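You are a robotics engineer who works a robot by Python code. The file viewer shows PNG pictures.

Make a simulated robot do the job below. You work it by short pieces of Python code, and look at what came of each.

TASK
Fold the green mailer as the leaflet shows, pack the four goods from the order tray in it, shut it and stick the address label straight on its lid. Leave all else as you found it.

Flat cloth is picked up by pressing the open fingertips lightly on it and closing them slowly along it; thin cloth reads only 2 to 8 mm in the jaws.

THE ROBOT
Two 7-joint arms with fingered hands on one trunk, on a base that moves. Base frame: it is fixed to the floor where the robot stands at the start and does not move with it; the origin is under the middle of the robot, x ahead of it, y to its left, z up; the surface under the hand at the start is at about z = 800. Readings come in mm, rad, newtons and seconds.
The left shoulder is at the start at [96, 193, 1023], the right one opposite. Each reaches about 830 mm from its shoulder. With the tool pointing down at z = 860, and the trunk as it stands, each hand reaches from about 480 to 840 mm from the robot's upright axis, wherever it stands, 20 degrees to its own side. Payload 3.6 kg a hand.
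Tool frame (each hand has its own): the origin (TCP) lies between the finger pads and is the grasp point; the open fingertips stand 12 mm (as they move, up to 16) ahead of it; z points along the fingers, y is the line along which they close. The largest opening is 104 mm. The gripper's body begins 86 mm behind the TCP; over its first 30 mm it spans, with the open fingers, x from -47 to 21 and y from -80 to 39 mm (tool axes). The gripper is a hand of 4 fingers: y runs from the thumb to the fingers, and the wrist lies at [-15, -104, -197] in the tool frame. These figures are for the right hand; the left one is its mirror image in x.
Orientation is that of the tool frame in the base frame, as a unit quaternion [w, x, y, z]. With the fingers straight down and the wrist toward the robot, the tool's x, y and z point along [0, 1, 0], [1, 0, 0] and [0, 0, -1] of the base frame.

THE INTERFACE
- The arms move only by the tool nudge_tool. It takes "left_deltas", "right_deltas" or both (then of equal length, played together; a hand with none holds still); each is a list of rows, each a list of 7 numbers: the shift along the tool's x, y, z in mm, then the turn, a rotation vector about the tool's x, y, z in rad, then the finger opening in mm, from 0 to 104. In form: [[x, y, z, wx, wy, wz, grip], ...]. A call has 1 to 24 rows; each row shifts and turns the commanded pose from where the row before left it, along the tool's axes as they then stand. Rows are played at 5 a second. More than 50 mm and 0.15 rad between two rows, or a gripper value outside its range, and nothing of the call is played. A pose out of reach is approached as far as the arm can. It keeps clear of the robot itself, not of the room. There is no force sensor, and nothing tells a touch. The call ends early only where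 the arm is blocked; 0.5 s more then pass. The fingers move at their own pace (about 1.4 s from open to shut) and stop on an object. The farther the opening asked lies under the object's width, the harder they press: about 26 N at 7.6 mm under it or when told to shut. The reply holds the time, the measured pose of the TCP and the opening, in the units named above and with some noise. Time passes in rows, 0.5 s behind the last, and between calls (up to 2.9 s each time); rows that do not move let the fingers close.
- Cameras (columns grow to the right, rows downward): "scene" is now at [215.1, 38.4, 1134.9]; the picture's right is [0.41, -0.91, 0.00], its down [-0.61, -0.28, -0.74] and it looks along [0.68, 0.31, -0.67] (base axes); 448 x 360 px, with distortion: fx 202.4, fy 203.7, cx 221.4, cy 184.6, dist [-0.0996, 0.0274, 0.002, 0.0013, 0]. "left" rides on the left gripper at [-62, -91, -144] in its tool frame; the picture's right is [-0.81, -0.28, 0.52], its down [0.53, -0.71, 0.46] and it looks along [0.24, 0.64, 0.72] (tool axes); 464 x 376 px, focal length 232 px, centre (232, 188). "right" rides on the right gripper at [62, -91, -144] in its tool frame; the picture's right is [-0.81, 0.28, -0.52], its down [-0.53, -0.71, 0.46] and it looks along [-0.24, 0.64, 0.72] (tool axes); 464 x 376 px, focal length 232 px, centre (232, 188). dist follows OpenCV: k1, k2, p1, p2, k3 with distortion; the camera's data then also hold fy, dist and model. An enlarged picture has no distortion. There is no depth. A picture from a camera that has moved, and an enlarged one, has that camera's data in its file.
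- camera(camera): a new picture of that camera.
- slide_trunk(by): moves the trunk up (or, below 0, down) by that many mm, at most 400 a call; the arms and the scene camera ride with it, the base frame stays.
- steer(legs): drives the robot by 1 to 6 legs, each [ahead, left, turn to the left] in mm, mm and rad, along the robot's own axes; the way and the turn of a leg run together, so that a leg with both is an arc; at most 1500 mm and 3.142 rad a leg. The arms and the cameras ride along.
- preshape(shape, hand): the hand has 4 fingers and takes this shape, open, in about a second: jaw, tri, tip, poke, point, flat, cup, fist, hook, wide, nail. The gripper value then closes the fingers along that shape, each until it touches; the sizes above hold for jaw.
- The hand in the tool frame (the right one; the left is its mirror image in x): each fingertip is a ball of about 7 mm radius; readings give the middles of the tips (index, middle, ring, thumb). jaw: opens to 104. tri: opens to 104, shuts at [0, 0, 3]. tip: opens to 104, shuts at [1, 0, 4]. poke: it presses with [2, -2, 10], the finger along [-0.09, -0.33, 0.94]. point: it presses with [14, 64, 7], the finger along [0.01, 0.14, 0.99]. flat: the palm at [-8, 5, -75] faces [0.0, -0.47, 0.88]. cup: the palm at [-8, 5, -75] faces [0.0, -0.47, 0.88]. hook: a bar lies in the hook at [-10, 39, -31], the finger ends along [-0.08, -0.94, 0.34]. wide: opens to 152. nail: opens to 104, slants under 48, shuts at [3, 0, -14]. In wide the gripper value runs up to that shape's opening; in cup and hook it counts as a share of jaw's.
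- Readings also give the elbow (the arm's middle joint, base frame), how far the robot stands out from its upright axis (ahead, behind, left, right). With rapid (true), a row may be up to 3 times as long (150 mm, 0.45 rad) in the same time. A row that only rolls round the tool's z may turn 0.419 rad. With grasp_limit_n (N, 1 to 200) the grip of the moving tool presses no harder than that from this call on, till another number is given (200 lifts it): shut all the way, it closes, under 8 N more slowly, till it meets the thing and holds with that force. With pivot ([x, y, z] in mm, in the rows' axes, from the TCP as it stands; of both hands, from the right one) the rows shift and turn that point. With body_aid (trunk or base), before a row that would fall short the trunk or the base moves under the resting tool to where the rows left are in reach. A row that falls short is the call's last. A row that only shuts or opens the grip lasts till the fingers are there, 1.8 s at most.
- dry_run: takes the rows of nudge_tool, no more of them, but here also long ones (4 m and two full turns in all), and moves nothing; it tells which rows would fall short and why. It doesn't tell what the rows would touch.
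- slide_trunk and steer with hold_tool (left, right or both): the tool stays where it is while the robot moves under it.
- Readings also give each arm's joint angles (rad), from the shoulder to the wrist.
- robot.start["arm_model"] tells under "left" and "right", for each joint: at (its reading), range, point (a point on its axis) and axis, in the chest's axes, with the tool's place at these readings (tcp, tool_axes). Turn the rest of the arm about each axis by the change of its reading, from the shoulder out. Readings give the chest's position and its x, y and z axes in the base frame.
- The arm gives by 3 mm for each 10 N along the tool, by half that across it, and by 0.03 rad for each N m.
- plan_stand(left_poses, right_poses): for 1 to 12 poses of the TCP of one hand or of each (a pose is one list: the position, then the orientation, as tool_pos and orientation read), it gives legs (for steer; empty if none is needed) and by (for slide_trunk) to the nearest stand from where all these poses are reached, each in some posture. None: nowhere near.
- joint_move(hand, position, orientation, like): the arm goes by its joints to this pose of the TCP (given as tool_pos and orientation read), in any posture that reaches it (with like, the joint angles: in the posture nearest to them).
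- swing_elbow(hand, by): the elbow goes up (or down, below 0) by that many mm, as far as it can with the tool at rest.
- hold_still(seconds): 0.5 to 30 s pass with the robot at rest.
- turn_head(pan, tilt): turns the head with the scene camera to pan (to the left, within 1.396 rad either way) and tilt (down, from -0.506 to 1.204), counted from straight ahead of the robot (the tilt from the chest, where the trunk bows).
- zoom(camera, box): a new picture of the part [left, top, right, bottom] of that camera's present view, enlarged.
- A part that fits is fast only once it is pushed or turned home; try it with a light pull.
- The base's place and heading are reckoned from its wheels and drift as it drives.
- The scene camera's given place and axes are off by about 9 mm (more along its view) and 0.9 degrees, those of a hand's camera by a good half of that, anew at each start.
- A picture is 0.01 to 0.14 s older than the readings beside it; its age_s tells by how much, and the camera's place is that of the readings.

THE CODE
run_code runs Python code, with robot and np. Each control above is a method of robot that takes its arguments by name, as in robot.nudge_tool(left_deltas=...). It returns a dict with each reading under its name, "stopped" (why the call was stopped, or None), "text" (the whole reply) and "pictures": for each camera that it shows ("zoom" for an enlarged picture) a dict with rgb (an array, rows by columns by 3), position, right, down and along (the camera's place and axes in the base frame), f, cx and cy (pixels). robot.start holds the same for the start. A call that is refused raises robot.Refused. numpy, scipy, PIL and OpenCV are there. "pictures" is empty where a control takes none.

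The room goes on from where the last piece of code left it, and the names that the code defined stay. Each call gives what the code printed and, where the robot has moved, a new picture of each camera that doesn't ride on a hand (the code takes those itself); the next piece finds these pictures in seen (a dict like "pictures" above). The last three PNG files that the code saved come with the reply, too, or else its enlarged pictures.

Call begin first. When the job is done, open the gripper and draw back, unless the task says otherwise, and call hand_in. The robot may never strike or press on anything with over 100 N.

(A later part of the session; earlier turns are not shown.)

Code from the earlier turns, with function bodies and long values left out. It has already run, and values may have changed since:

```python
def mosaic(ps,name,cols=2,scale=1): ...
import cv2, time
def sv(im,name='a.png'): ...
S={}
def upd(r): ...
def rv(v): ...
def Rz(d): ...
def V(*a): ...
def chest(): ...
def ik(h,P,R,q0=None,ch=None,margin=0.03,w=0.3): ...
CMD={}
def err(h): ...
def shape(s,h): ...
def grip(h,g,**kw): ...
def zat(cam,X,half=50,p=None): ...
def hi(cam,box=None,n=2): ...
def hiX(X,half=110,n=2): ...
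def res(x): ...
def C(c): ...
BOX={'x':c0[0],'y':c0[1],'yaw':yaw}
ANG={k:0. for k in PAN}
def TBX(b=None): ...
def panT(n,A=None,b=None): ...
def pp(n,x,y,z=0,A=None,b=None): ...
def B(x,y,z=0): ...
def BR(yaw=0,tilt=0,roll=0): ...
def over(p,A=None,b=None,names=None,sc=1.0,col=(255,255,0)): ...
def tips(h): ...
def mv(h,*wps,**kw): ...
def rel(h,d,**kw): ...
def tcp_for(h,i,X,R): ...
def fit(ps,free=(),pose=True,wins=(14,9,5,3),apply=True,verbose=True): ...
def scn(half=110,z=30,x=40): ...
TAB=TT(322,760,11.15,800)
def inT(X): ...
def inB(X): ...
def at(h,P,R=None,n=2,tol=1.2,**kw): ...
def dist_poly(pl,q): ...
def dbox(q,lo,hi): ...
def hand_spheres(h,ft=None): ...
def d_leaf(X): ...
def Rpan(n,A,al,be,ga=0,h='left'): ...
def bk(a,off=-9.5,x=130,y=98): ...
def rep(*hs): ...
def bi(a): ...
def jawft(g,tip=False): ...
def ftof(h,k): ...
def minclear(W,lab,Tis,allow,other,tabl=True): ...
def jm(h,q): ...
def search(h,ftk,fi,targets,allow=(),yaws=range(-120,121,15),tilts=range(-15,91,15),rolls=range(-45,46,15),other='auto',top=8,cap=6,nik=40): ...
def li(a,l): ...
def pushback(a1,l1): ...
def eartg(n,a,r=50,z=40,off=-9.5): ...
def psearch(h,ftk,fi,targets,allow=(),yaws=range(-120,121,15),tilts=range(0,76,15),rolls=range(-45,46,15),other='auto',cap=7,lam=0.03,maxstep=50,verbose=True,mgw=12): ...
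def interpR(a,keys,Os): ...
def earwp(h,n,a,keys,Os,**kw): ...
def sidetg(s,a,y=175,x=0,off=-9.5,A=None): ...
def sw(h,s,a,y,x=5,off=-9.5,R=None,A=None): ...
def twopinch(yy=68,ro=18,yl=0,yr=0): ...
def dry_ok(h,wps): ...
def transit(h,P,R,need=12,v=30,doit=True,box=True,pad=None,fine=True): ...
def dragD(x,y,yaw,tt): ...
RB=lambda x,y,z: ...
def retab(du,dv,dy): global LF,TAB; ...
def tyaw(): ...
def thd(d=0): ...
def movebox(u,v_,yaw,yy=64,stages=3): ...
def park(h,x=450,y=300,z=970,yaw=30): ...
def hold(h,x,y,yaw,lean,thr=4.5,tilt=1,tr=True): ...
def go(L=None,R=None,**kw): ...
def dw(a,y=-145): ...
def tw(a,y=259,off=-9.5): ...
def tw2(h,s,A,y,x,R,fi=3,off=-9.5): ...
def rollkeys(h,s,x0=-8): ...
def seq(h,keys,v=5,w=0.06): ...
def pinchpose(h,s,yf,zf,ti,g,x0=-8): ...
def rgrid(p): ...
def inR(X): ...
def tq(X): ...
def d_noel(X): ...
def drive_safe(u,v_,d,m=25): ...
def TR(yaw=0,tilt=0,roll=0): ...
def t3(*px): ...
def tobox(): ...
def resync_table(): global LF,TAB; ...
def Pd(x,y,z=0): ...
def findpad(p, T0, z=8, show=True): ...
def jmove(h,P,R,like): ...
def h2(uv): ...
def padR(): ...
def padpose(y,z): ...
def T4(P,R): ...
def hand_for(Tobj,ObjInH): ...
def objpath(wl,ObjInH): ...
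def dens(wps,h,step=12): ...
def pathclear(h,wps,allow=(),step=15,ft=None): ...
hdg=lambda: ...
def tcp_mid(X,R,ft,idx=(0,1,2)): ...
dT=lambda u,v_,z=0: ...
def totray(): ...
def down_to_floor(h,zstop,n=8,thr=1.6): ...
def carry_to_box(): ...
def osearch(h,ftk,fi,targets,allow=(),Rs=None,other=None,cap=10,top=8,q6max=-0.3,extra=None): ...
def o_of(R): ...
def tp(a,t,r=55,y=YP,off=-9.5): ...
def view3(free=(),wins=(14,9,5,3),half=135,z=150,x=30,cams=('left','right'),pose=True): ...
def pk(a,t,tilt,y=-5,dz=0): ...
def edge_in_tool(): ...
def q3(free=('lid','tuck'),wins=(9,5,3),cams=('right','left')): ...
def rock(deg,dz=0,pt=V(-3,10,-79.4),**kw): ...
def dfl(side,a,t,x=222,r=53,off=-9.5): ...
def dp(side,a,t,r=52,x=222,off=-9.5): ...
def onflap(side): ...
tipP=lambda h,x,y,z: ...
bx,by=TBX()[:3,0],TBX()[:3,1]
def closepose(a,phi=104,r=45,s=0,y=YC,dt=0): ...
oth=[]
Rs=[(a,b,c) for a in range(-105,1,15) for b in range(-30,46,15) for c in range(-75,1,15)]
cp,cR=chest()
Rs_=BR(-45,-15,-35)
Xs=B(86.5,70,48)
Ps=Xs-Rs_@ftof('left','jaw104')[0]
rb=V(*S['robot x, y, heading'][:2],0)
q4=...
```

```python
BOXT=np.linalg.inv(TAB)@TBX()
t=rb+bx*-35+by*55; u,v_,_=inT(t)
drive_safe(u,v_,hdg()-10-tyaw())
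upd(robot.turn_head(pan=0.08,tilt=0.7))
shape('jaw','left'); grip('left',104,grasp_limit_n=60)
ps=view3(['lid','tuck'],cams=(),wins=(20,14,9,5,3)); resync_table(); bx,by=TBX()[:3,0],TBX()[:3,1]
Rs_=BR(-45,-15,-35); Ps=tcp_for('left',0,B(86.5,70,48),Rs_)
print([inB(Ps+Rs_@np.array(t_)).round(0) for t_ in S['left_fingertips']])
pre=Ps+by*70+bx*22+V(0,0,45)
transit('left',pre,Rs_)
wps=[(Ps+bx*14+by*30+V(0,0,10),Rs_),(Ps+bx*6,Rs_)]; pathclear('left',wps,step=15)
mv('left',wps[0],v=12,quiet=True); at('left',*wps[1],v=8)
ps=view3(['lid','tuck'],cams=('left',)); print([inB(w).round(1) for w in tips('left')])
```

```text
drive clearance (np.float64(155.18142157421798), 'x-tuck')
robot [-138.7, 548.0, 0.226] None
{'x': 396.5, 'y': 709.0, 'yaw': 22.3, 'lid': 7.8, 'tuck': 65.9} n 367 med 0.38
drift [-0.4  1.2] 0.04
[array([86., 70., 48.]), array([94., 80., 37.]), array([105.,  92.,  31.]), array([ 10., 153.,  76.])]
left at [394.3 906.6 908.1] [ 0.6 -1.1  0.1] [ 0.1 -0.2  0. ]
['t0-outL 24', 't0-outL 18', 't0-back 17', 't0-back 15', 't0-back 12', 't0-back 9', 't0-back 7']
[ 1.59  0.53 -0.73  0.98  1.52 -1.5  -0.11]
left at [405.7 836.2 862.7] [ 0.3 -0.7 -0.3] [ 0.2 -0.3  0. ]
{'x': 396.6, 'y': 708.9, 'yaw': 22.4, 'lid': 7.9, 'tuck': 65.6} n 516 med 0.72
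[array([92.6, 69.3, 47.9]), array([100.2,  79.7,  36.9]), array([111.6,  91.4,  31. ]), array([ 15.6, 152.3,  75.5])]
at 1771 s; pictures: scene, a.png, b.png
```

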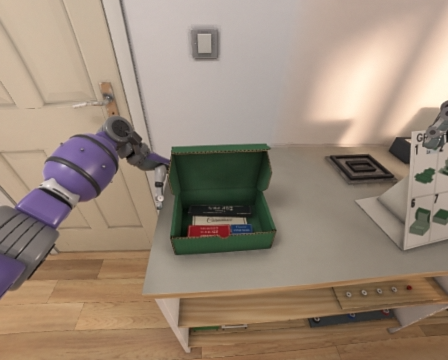

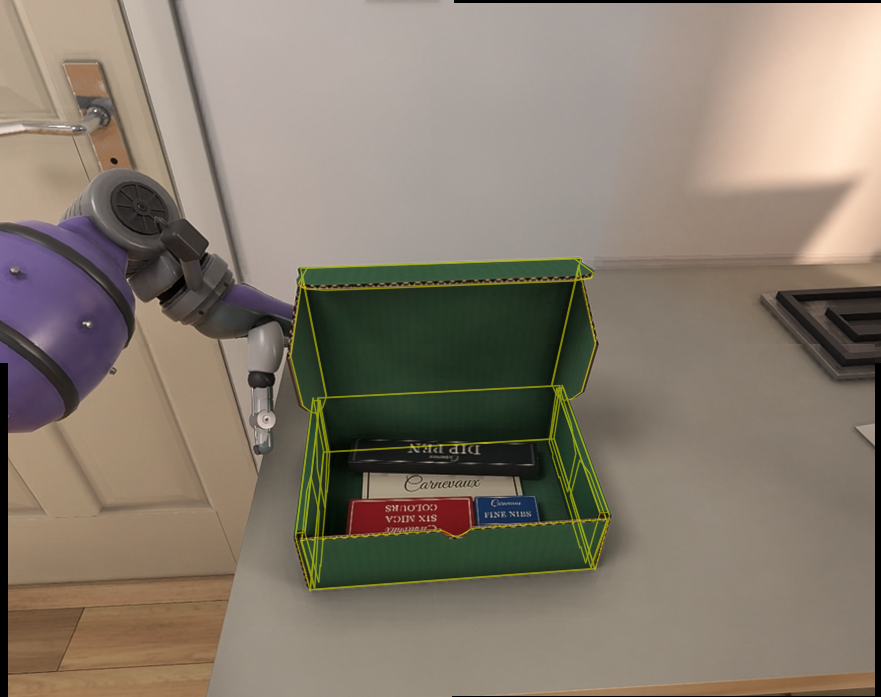

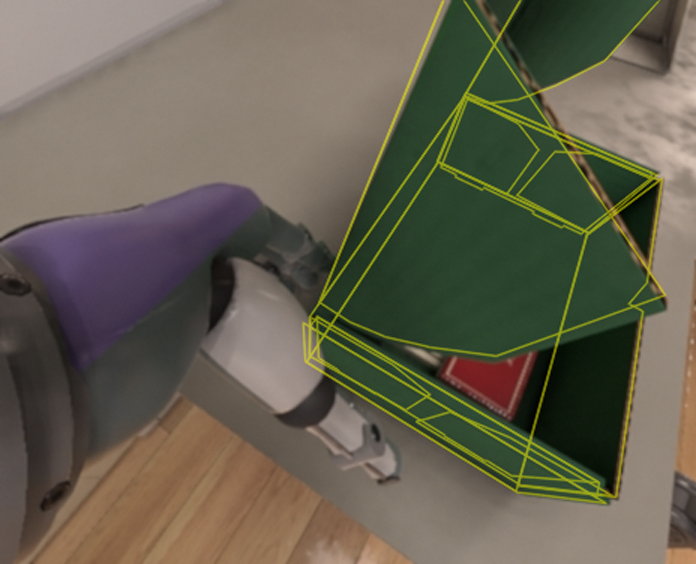

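```python
rel('left',-bx*6.5,v=3,quiet=True); print(inB(tips('left')[0]))
YC=60
def cp_(a,**k): return closepose(a,y=YC,**k)
P,R=cp_(8,s=55)
transit('right',P,R)
pathclear('right',[cp_(8,s=25)],step=10)
at('right',*cp_(8,s=38),v=10)
mv('right',cp_(8,s=20),cp_(10,s=8),cp_(14,s=0),v=4)
ANG.update(lid=14,tuck=100); ps=view3(['lid','tuck'],wins=(14,9,5,3))
def rel_tips(): print('fingers on lid',[(np.linalg.inv(panT('lid'))@np.r_[w,1])[:3].round(0) for w in tips('right')[:3]],'thumb on tuck',((np.linalg.inv(panT('tuck'))@np.r_[tips('right')[3],1])[:3]-V(298.5,0,0)).round(1),'err',(Bm_().T@err('right')[0]).round(1),'L',(Bm_().T@err('left')[0]).round(1),'tuck tip',inB(pp('tuck',366,0,-1.5)).round(1))
Bm_=lambda: TBX()[:3,:3]
rel_tips()
```

```text
[86.157 68.477 47.362]
right at [ 426.6  786.4 1060.1] [-0.2  0.2  0.3] [-0.4 -0.  -0.1]
['t3-tuck 18', 't3-tuck 10', 't3-tuck 3', 't3-tuck -5']
[ 2.25 -0.09 -1.35  0.9   1.3  -1.59  0.8 ]
right at [ 422.2  784.9 1043.4] [ 0.2  0.6 -0.2] [0.1 0.1 0.1]
right [ 397.3  774.  1005.4] err [-1.5 -0.7  2.4] [-0.1  0.5  0.1] w 48.8
{'x': 396.6, 'y': 709.2, 'yaw': 21.8, 'lid': 21.8, 'tuck': 90.6} n 626 med 1.04
fingers on lid [array([269.,  67., -24.]), array([269.,  49., -24.]), array([272.,  32., -27.])] thumb on tuck [28.9 59.3 -8.6] err [-1.6 -0.1  2.4] L [-1.3 -1.5  0.5] tuck tip [-41.9   0.  187. ]
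at 1787 s; pictures: scene, a.png, b.png
```

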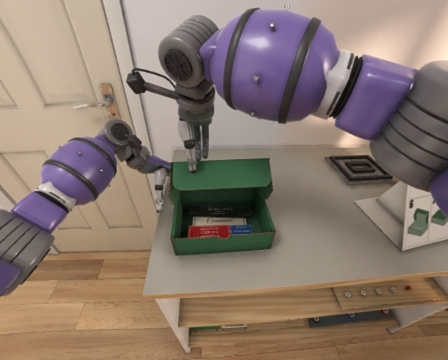

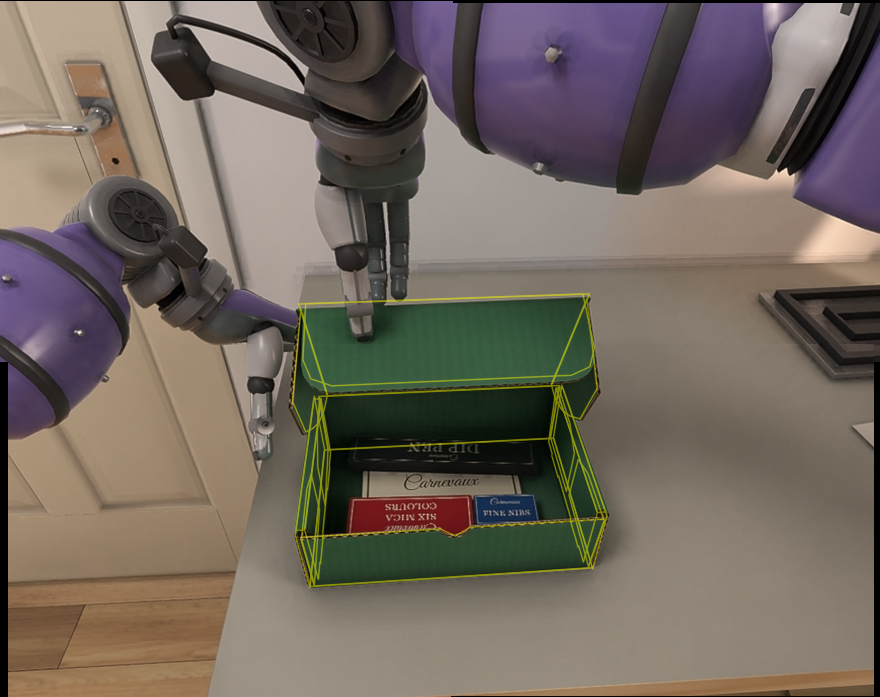

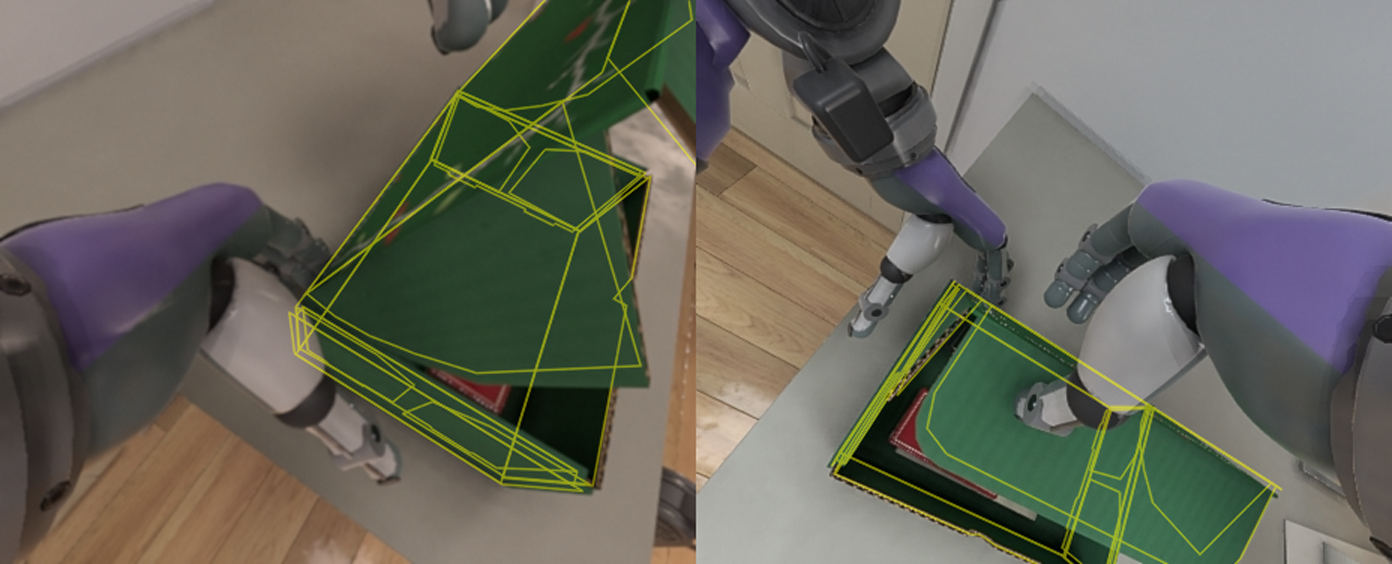

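```python
hl=hi('left',[180,0,464,330],2); hr=hi('right',[60,170,400,376],2); p=scn(100,z=130,x=10)
ANG.update(lid=25,tuck=95)
fit([p,hl,hr],['lid','tuck','dustL','dustR'],wins=(9,6,4,3))
sv(over(p),'a.png'); sv(over(hl),'b.png'); sv(over(hr),'c.png'); rel_tips(); print(np.array(S['right_fingertips']))
```

```text
{'x': 396.9, 'y': 709.0, 'yaw': 22.2, 'lid': 23.8, 'tuck': 88.8, 'dustL': 83.0, 'dustR': 89.6} n 663 med 0.9
fingers on lid [array([268.,  67., -28.]), array([268.,  49., -29.]), array([271.,  32., -32.])] thumb on tuck [23.4 59.7 -8.6] err [-1.6 -0.1  2.4] L [-1.3 -1.5  0.5] tuck tip [-46.6   0.  184.7]
[[  6.9  31.    4.5]
 [-11.1  31.4   4.7]
 [-28.   32.1   0.4]
 [ -0.2 -33.8   2.8]]
at 1795 s; pictures: a.png, b.png, c.png
```

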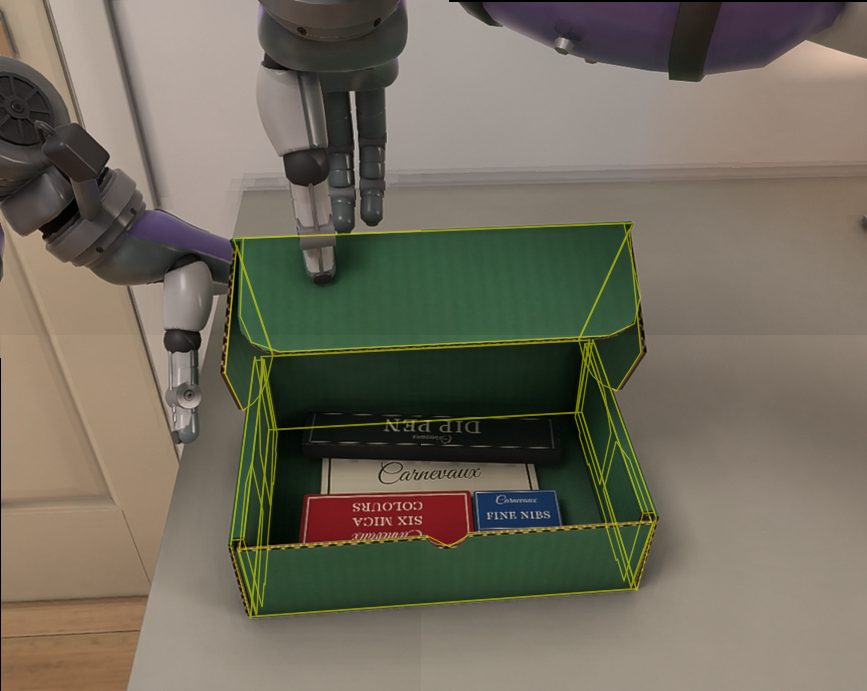

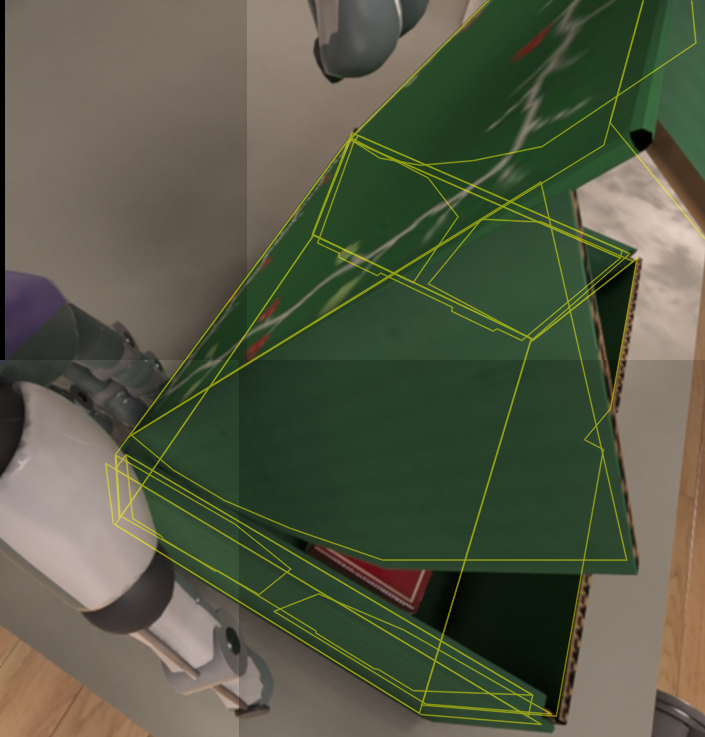

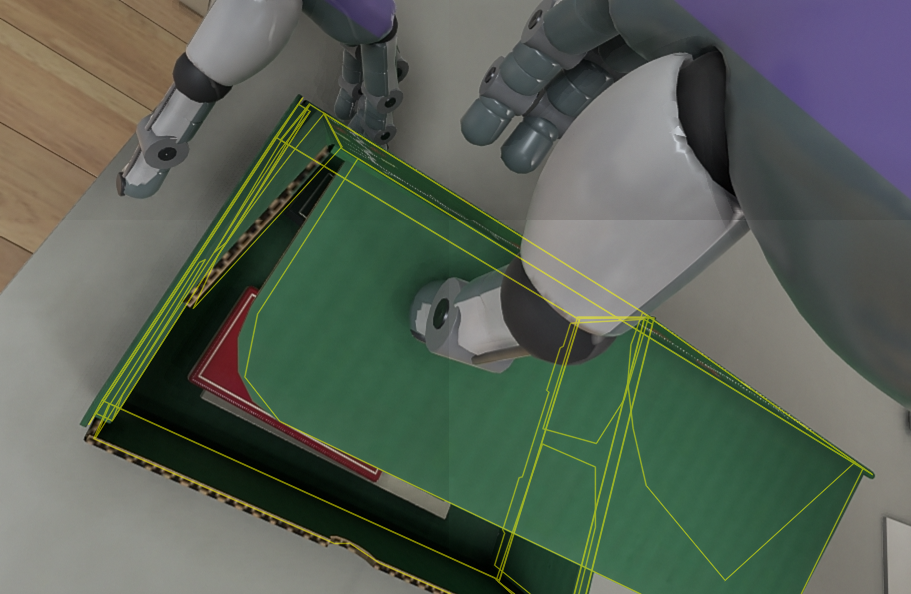

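```python
bx,by=TBX()[:3,0],TBX()[:3,1]
def swing(deg,h='right',v=4):
    c=pp('lid',149.5,0,0); P,R=CMD[h]; n=int(np.ceil(abs(deg)/4)); wps=[]
    for k in range(1,n+1):
        Q=rv(-by*np.radians(deg*k/n)); wps.append((c+Q@(P-c),Q@R))
    mv(h,*wps,v=v,w=0.04,quiet=True)
for i in range(2):
    swing(7); ANG['lid']+=7; ps=view3(['lid','tuck'],wins=(9,5,3),half=100,z=110,x=0); rel_tips()
```

```text
{'x': 396.6, 'y': 708.8, 'yaw': 22.3, 'lid': 29.1, 'tuck': 91.8} n 656 med 1.03
fingers on lid [array([269.,  68., -27.]), array([269.,  50., -27.]), array([272.,  33., -30.])] thumb on tuck [22.7 60.6 -8. ] err [-0.6  0.4  3.1] L [-0.9 -1.4  0.3] tuck tip [-54.7   0.  169.7]
{'x': 397.2, 'y': 709.1, 'yaw': 22.0, 'lid': 35.6, 'tuck': 91.9} n 591 med 0.98
fingers on lid [array([268.,  68., -24.]), array([268.,  50., -24.]), array([271.,  33., -27.])] thumb on tuck [26.9 60.5 -5.5] err [-0.9  0.5  0.6] L [-1.  -1.4  0.5] tuck tip [-64.9   0.  154.1]
at 1808 s; pictures: scene, a.png, b.png
```

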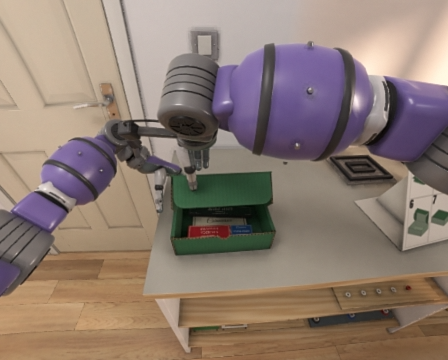

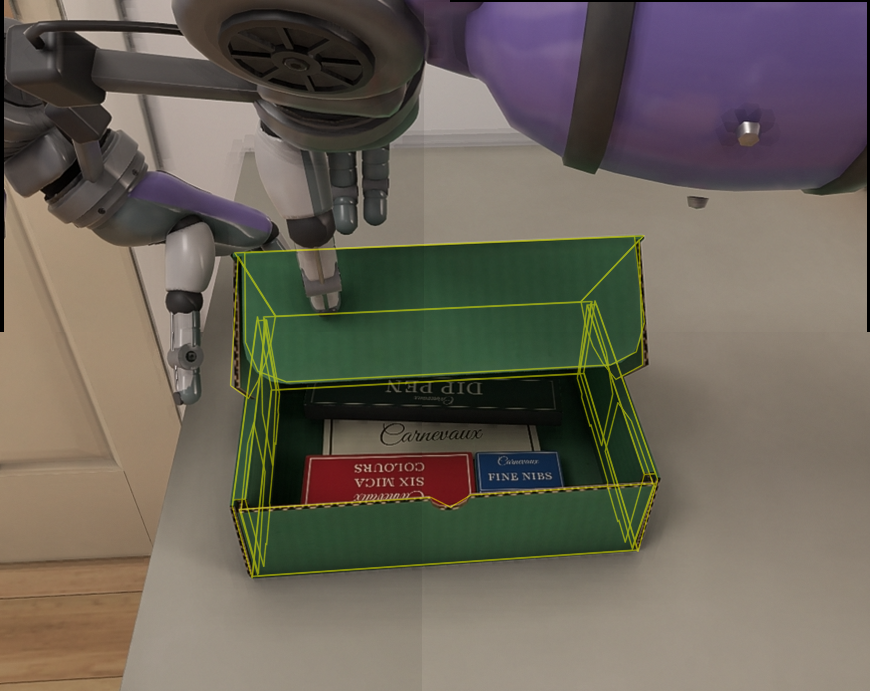

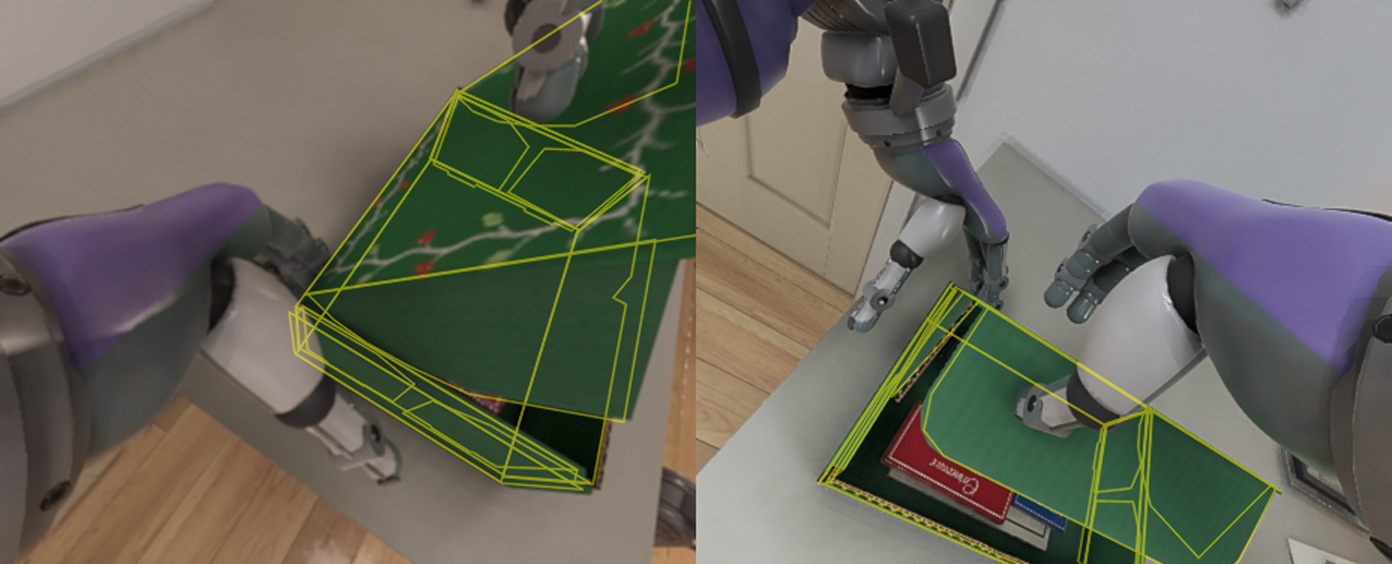

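```python
for i in range(2):
    swing(7); ANG['lid']+=7; ps=view3(['lid','tuck'],wins=(9,5,3),half=100,z=110,x=0); rel_tips()
a=zat('scene',B(-5,110,85),26); b=zat('scene',B(-5,-110,85),26); mosaic([a,b],'c.png',cols=2,scale=1.6)
```

```text
{'x': 397.1, 'y': 709.3, 'yaw': 22.6, 'lid': 42.7, 'tuck': 90.3} n 592 med 1.01
fingers on lid [array([268.,  67., -24.]), array([268.,  49., -24.]), array([271.,  32., -27.])] thumb on tuck [28.  60.3 -5.9] err [-1.8  0.1  1. ] L [-0.9 -1.3  0.6] tuck tip [-75.1   0.  137.5]
{'x': 395.8, 'y': 711.7, 'yaw': 23.2, 'lid': 48.7, 'tuck': 92.7} n 482 med 0.8
fingers on lid [array([268.,  65., -24.]), array([267.,  47., -24.]), array([271.,  30., -27.])] thumb on tuck [27.3 59.3 -6.4] err [-0.6  1.3  1.8] L [-0.9 -1.4  0.5] tuck tip [-78.8   0.  119.3]
at 1821 s; pictures: scene, a.png, b.png, c.png
```

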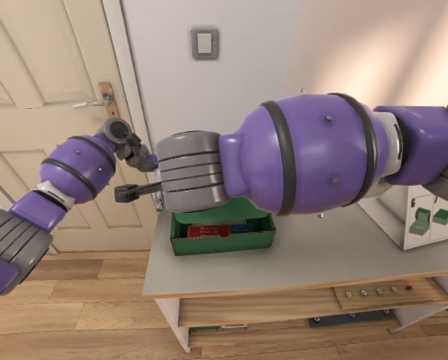

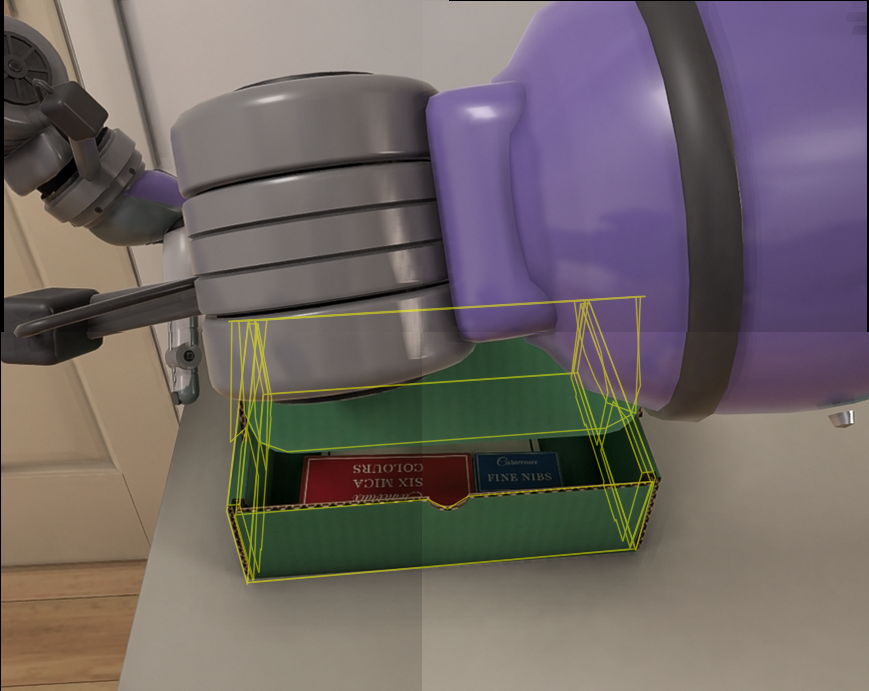

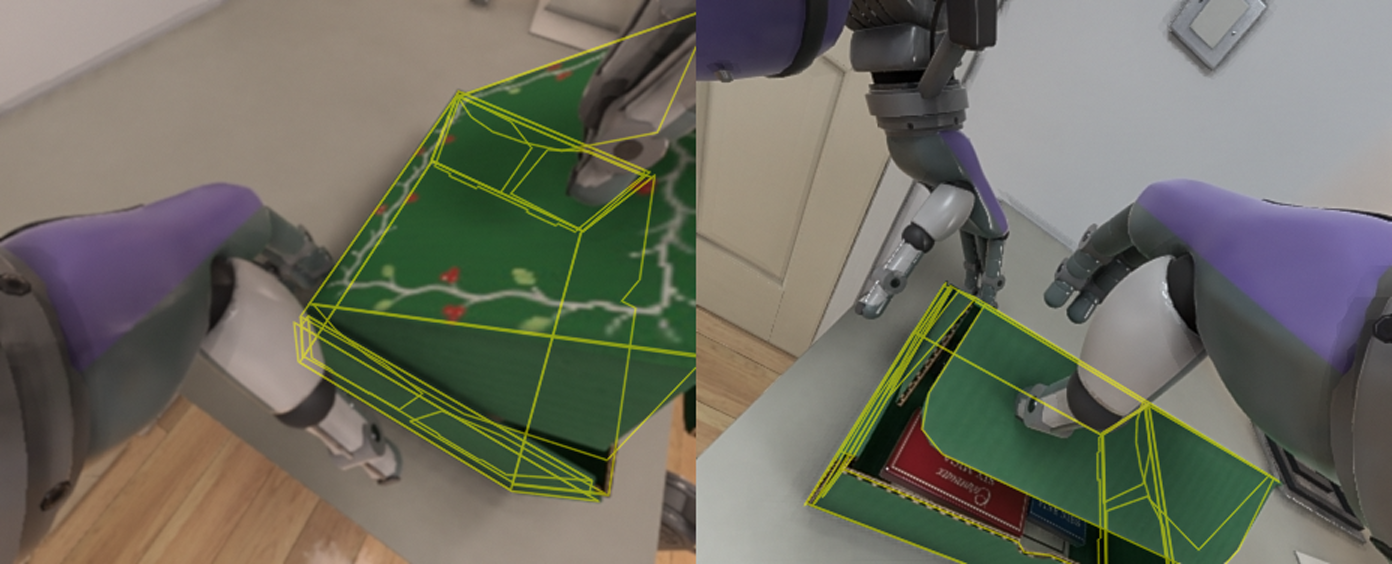

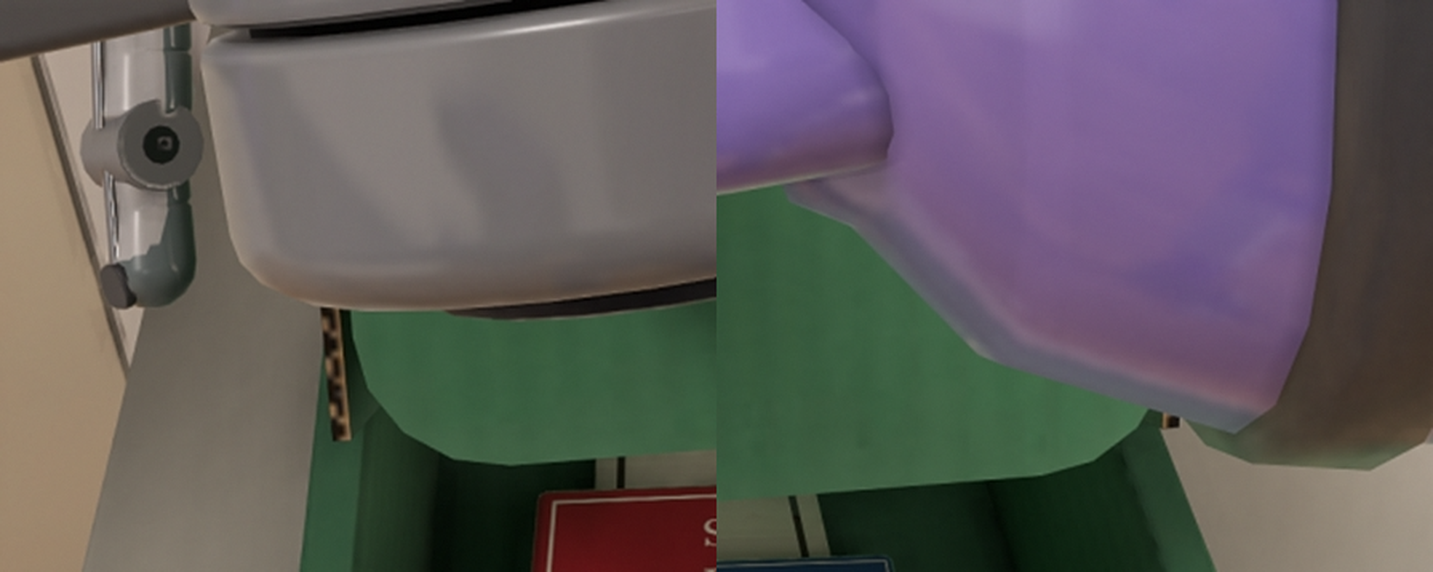

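```python
BOX.update(x=396.9,y=709.1,yaw=22.3)
def radial():
    c=pp('lid',149.5,YC,0); u=tips('right')[3]-c; u-=by*(u@by); return u/np.linalg.norm(u),np.linalg.norm(u)
u,D=radial(); print(D)
rel('right',u*19,v=3,quiet=True)
swing(5)
ANG.update(lid=46,tuck=70); fit([C('left'),C('right')],['lid','tuck'],pose=False,wins=(14,9,5,3)); rel_tips(); print(radial()[1])
u,D=radial(); rel('right',-u*12,v=3,quiet=True)
ANG.update(tuck=85); hs=[C('left'),C('right')]; fit(hs,['lid','tuck'],pose=False,wins=(14,9,5,3)); rel_tips(); print(radial()[1])
sv(cv2.resize(np.hstack([over(h_) for h_ in hs]),None,fx=1.6,fy=1.6,interpolation=cv2.INTER_CUBIC),'b.png')
```

```text
157.36101417937803
{'lid': 49.7, 'tuck': 46.5} n 250 med 1.35
fingers on lid [array([286.,  68.,  -9.]), array([286.,  50., -10.]), array([289.,  33., -12.])] thumb on tuck [46.  60.9 16.1] err [-0.   0.8 -0.5] L [-0.7 -1.5  0.3] tuck tip [-104.6   -0.   163.4]
174.76686403738918
{'lid': 48.7, 'tuck': 92.9} n 292 med 1.6
fingers on lid [array([277.,  67., -10.]), array([276.,  49., -11.]), array([280.,  32., -13.])] thumb on tuck [ 45.3  60.8 -11.3] err [-1.4  0.2  0.8] L [-0.9 -1.4  0.4] tuck tip [-78.7   0.  119.2]
164.5469327057473
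at 1830 s; pictures: scene, b.png
```

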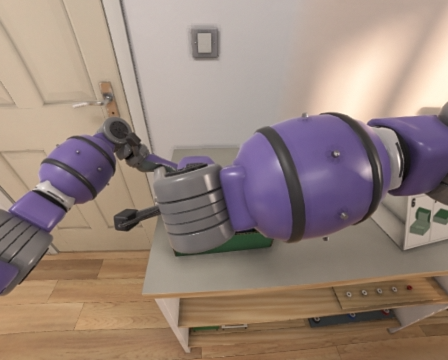

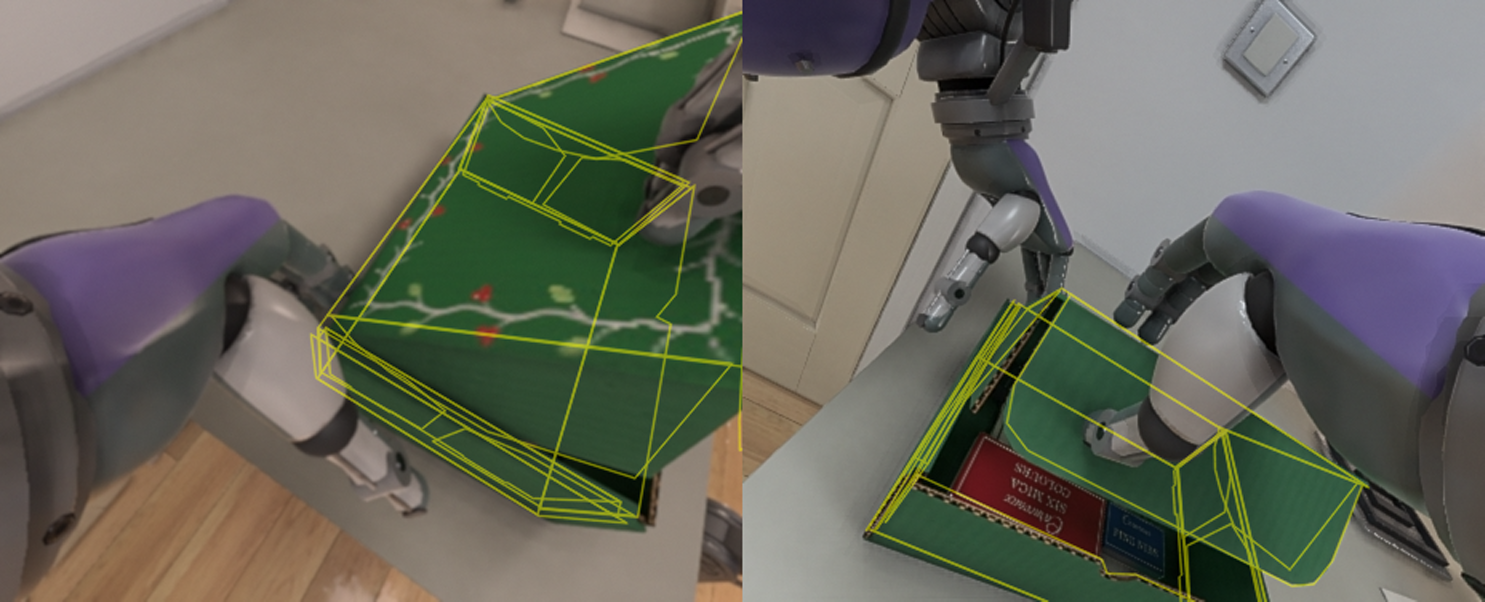

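```python
u,D=radial(); rel('right',-u*10,v=3,quiet=True); print(radial()[1])
ANG.update(lid=51,tuck=100)
hl=hi('left',[180,60,464,376],2); hr=hi('right',[40,150,400,376],2); p=hiX(B(-70,0,50),80)
fit([p,hl,hr],['lid','tuck'],wins=(9,6,4,3)); rel_tips()
sv(over(p),'a.png'); sv(over(hl),'b.png'); sv(over(hr),'c.png')
```

```text
155.04118413717927
{'x': 397.9, 'y': 712.3, 'yaw': 23.8, 'lid': 49.0, 'tuck': 98.9} n 377 med 0.74
fingers on lid [array([267.,  65., -14.]), array([267.,  47., -14.]), array([271.,  30., -16.])] thumb on tuck [41.2 60.6 -7.3] err [-0.8  0.5  0.7] L [-0.8 -1.5  0.4] tuck tip [-73.2  -0.  114.3]
at 1831 s; pictures: scene, a.png, b.png, c.png
```

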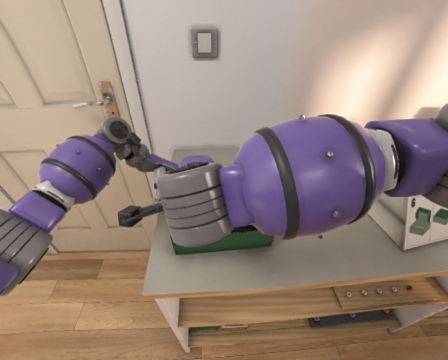

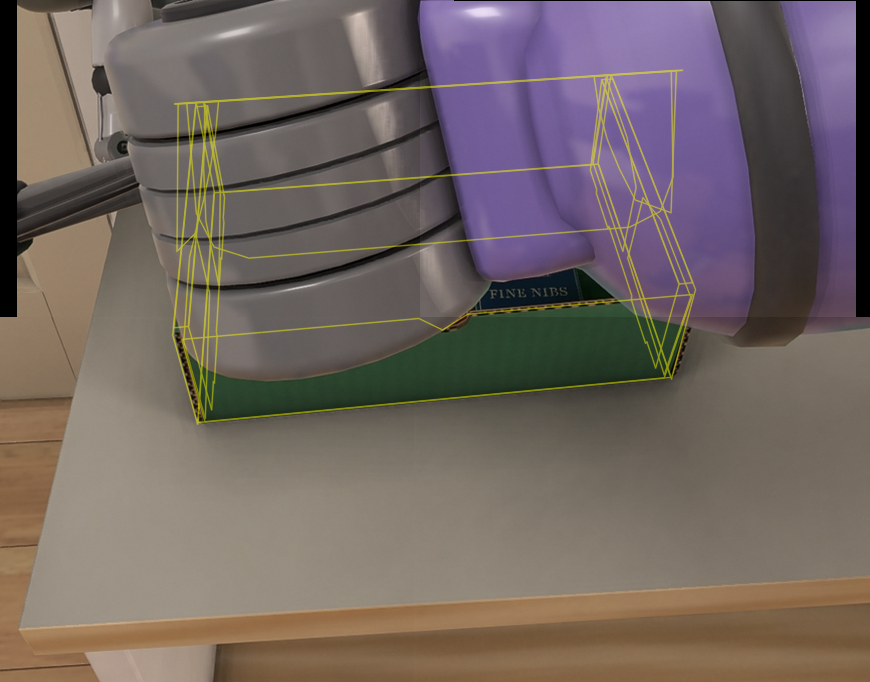

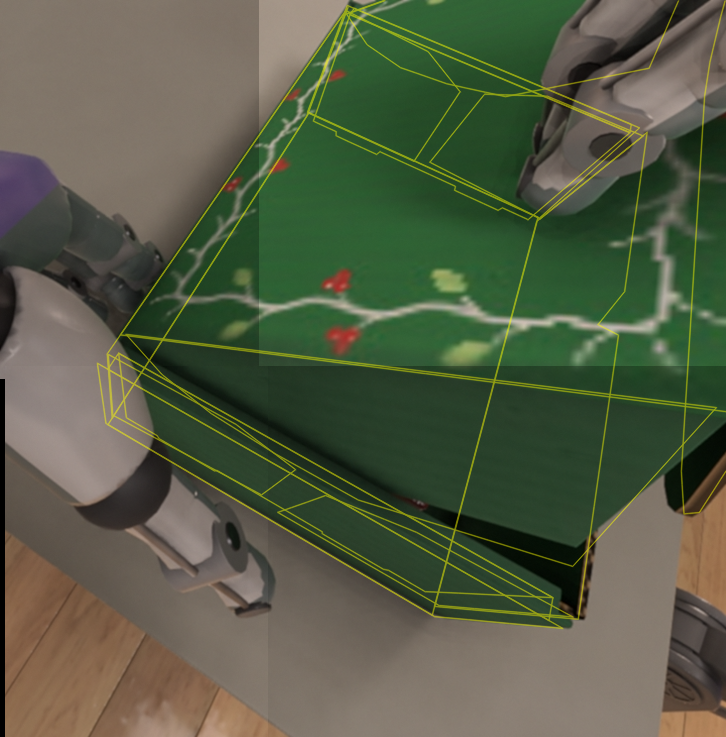

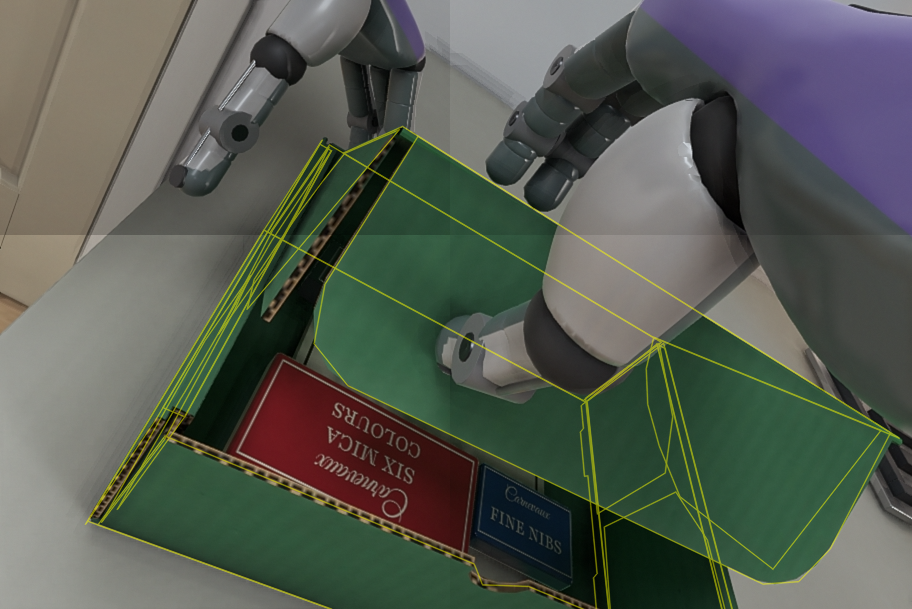

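```python
bx,by=TBX()[:3,0],TBX()[:3,1]; print(inB(tips('left')[0]),inB(tips('right')[3]))
u,D=radial(); rel('right',-u*4+by*4,v=2,quiet=True)
swing(10); ANG.update(lid=59,tuck=104)
def chk():
    hl=hi('left',[180,60,464,376],2); hr=hi('right',[40,150,400,376],2); p=hiX(B(-70,0,50),80)
    fit([p,hl,hr],['lid','tuck'],wins=(7,5,4,3)); rel_tips(); X=inB(pp('tuck',366,0,-1.5)); print('tip radius',np.hypot(X[0]-76.5,X[2]-73).round(1),'D',radial()[1].round(1),S['right_joint angles'])
    sv(over(p),'a.png'); sv(over(hl),'b.png'); sv(over(hr),'c.png'); return p,hl,hr
_=chk()
```

```text
[84.005 64.127 48.21 ] [-64.178  60.593 139.618]
{'x': 395.5, 'y': 713.9, 'yaw': 25.3, 'lid': 56.4, 'tuck': 109.2} n 368 med 0.67
fingers on lid [array([261.,  68., -11.]), array([261.,  50., -11.]), array([265.,  33., -13.])] thumb on tuck [47.1 64.2 -6.8] err [-0.7  1.2  0.3] L [ 0.1 -0.5 -0. ] tuck tip [-65.9  -0.   90.4]
tip radius 143.4 D 147.6 [2.128, 0.18, -1.885, 2.1, 0.274, -1.639, 1.908]
at 1841 s; pictures: scene, a.png, b.png, c.png
```

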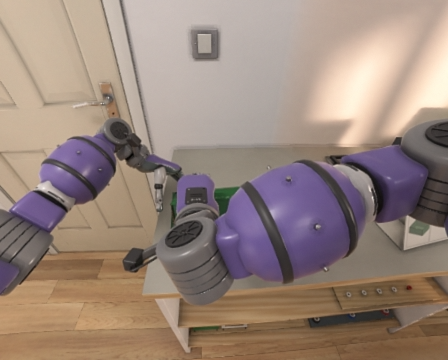

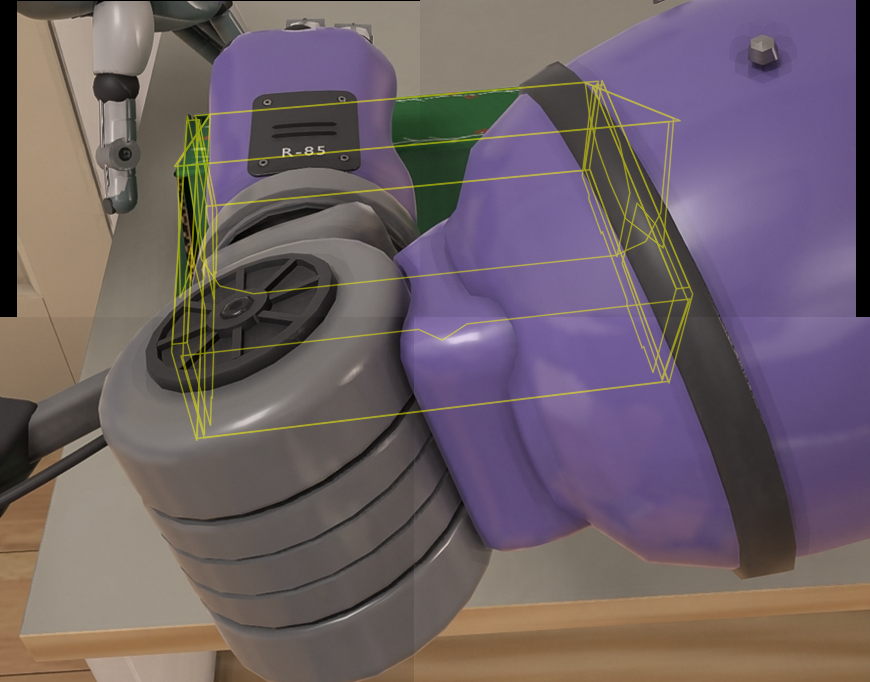

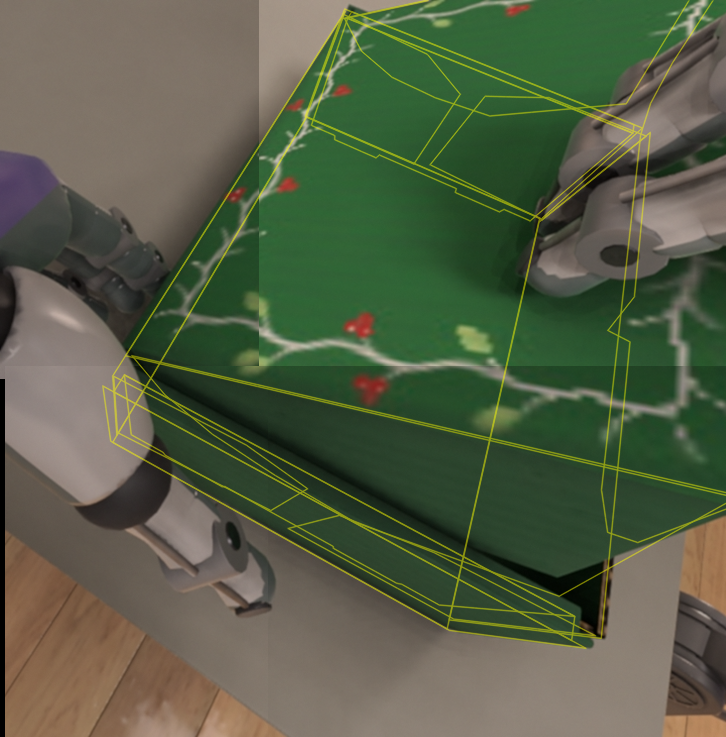

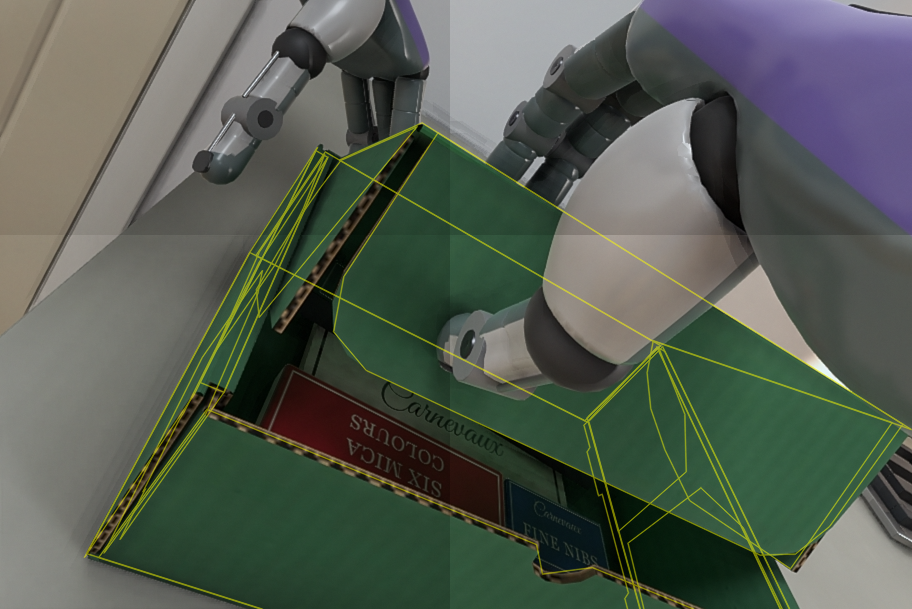

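```python
bx,by=TBX()[:3,0],TBX()[:3,1]
u,D=radial(); rel('right',u*3,v=2,quiet=True)
swing(6); ANG.update(lid=62,tuck=105); _=chk()
X=inB(pp('tuck',366,0,-1.5))
if np.hypot(X[0]-76.5,X[2]-73)<152:
    bx,by=TBX()[:3,0],TBX()[:3,1]
    swing(6); ANG['lid']+=6; _=chk(); print(inB(tips('right')[3]))
```

```text
{'x': 394.6, 'y': 714.0, 'yaw': 25.8, 'lid': 60.3, 'tuck': 107.2} n 439 med 0.79
fingers on lid [array([262.,  67.,  -8.]), array([263.,  49.,  -8.]), array([267.,  32.,  -9.])] thumb on tuck [50.1 63.1 -4.5] err [-0.1  0.5  1.2] L [-0.2 -0.6 -0.5] tuck tip [-69.1   0.   81.1]
tip radius 145.8 D 147.0 [2.082, 0.155, -1.965, 2.121, 0.112, -1.723, 1.969]
{'x': 396.4, 'y': 714.3, 'yaw': 25.5, 'lid': 66.3, 'tuck': 105.7} n 486 med 0.84
fingers on lid [array([265.,  67.,  -6.]), array([265.,  49.,  -6.]), array([269.,  32.,  -8.])] thumb on tuck [51.4 63.4 -5.5] err [-0.7  0.6  0.4] L [-0.7 -0.7 -0.2] tuck tip [-70.8  -0.   66.1]
tip radius 147.5 D 149.3 [2.012, 0.129, -2.037, 2.103, -0.068, -1.805, 2.0]
[-72.614  63.406  82.594]
at 1861 s; pictures: scene, a.png, b.png, c.png
```

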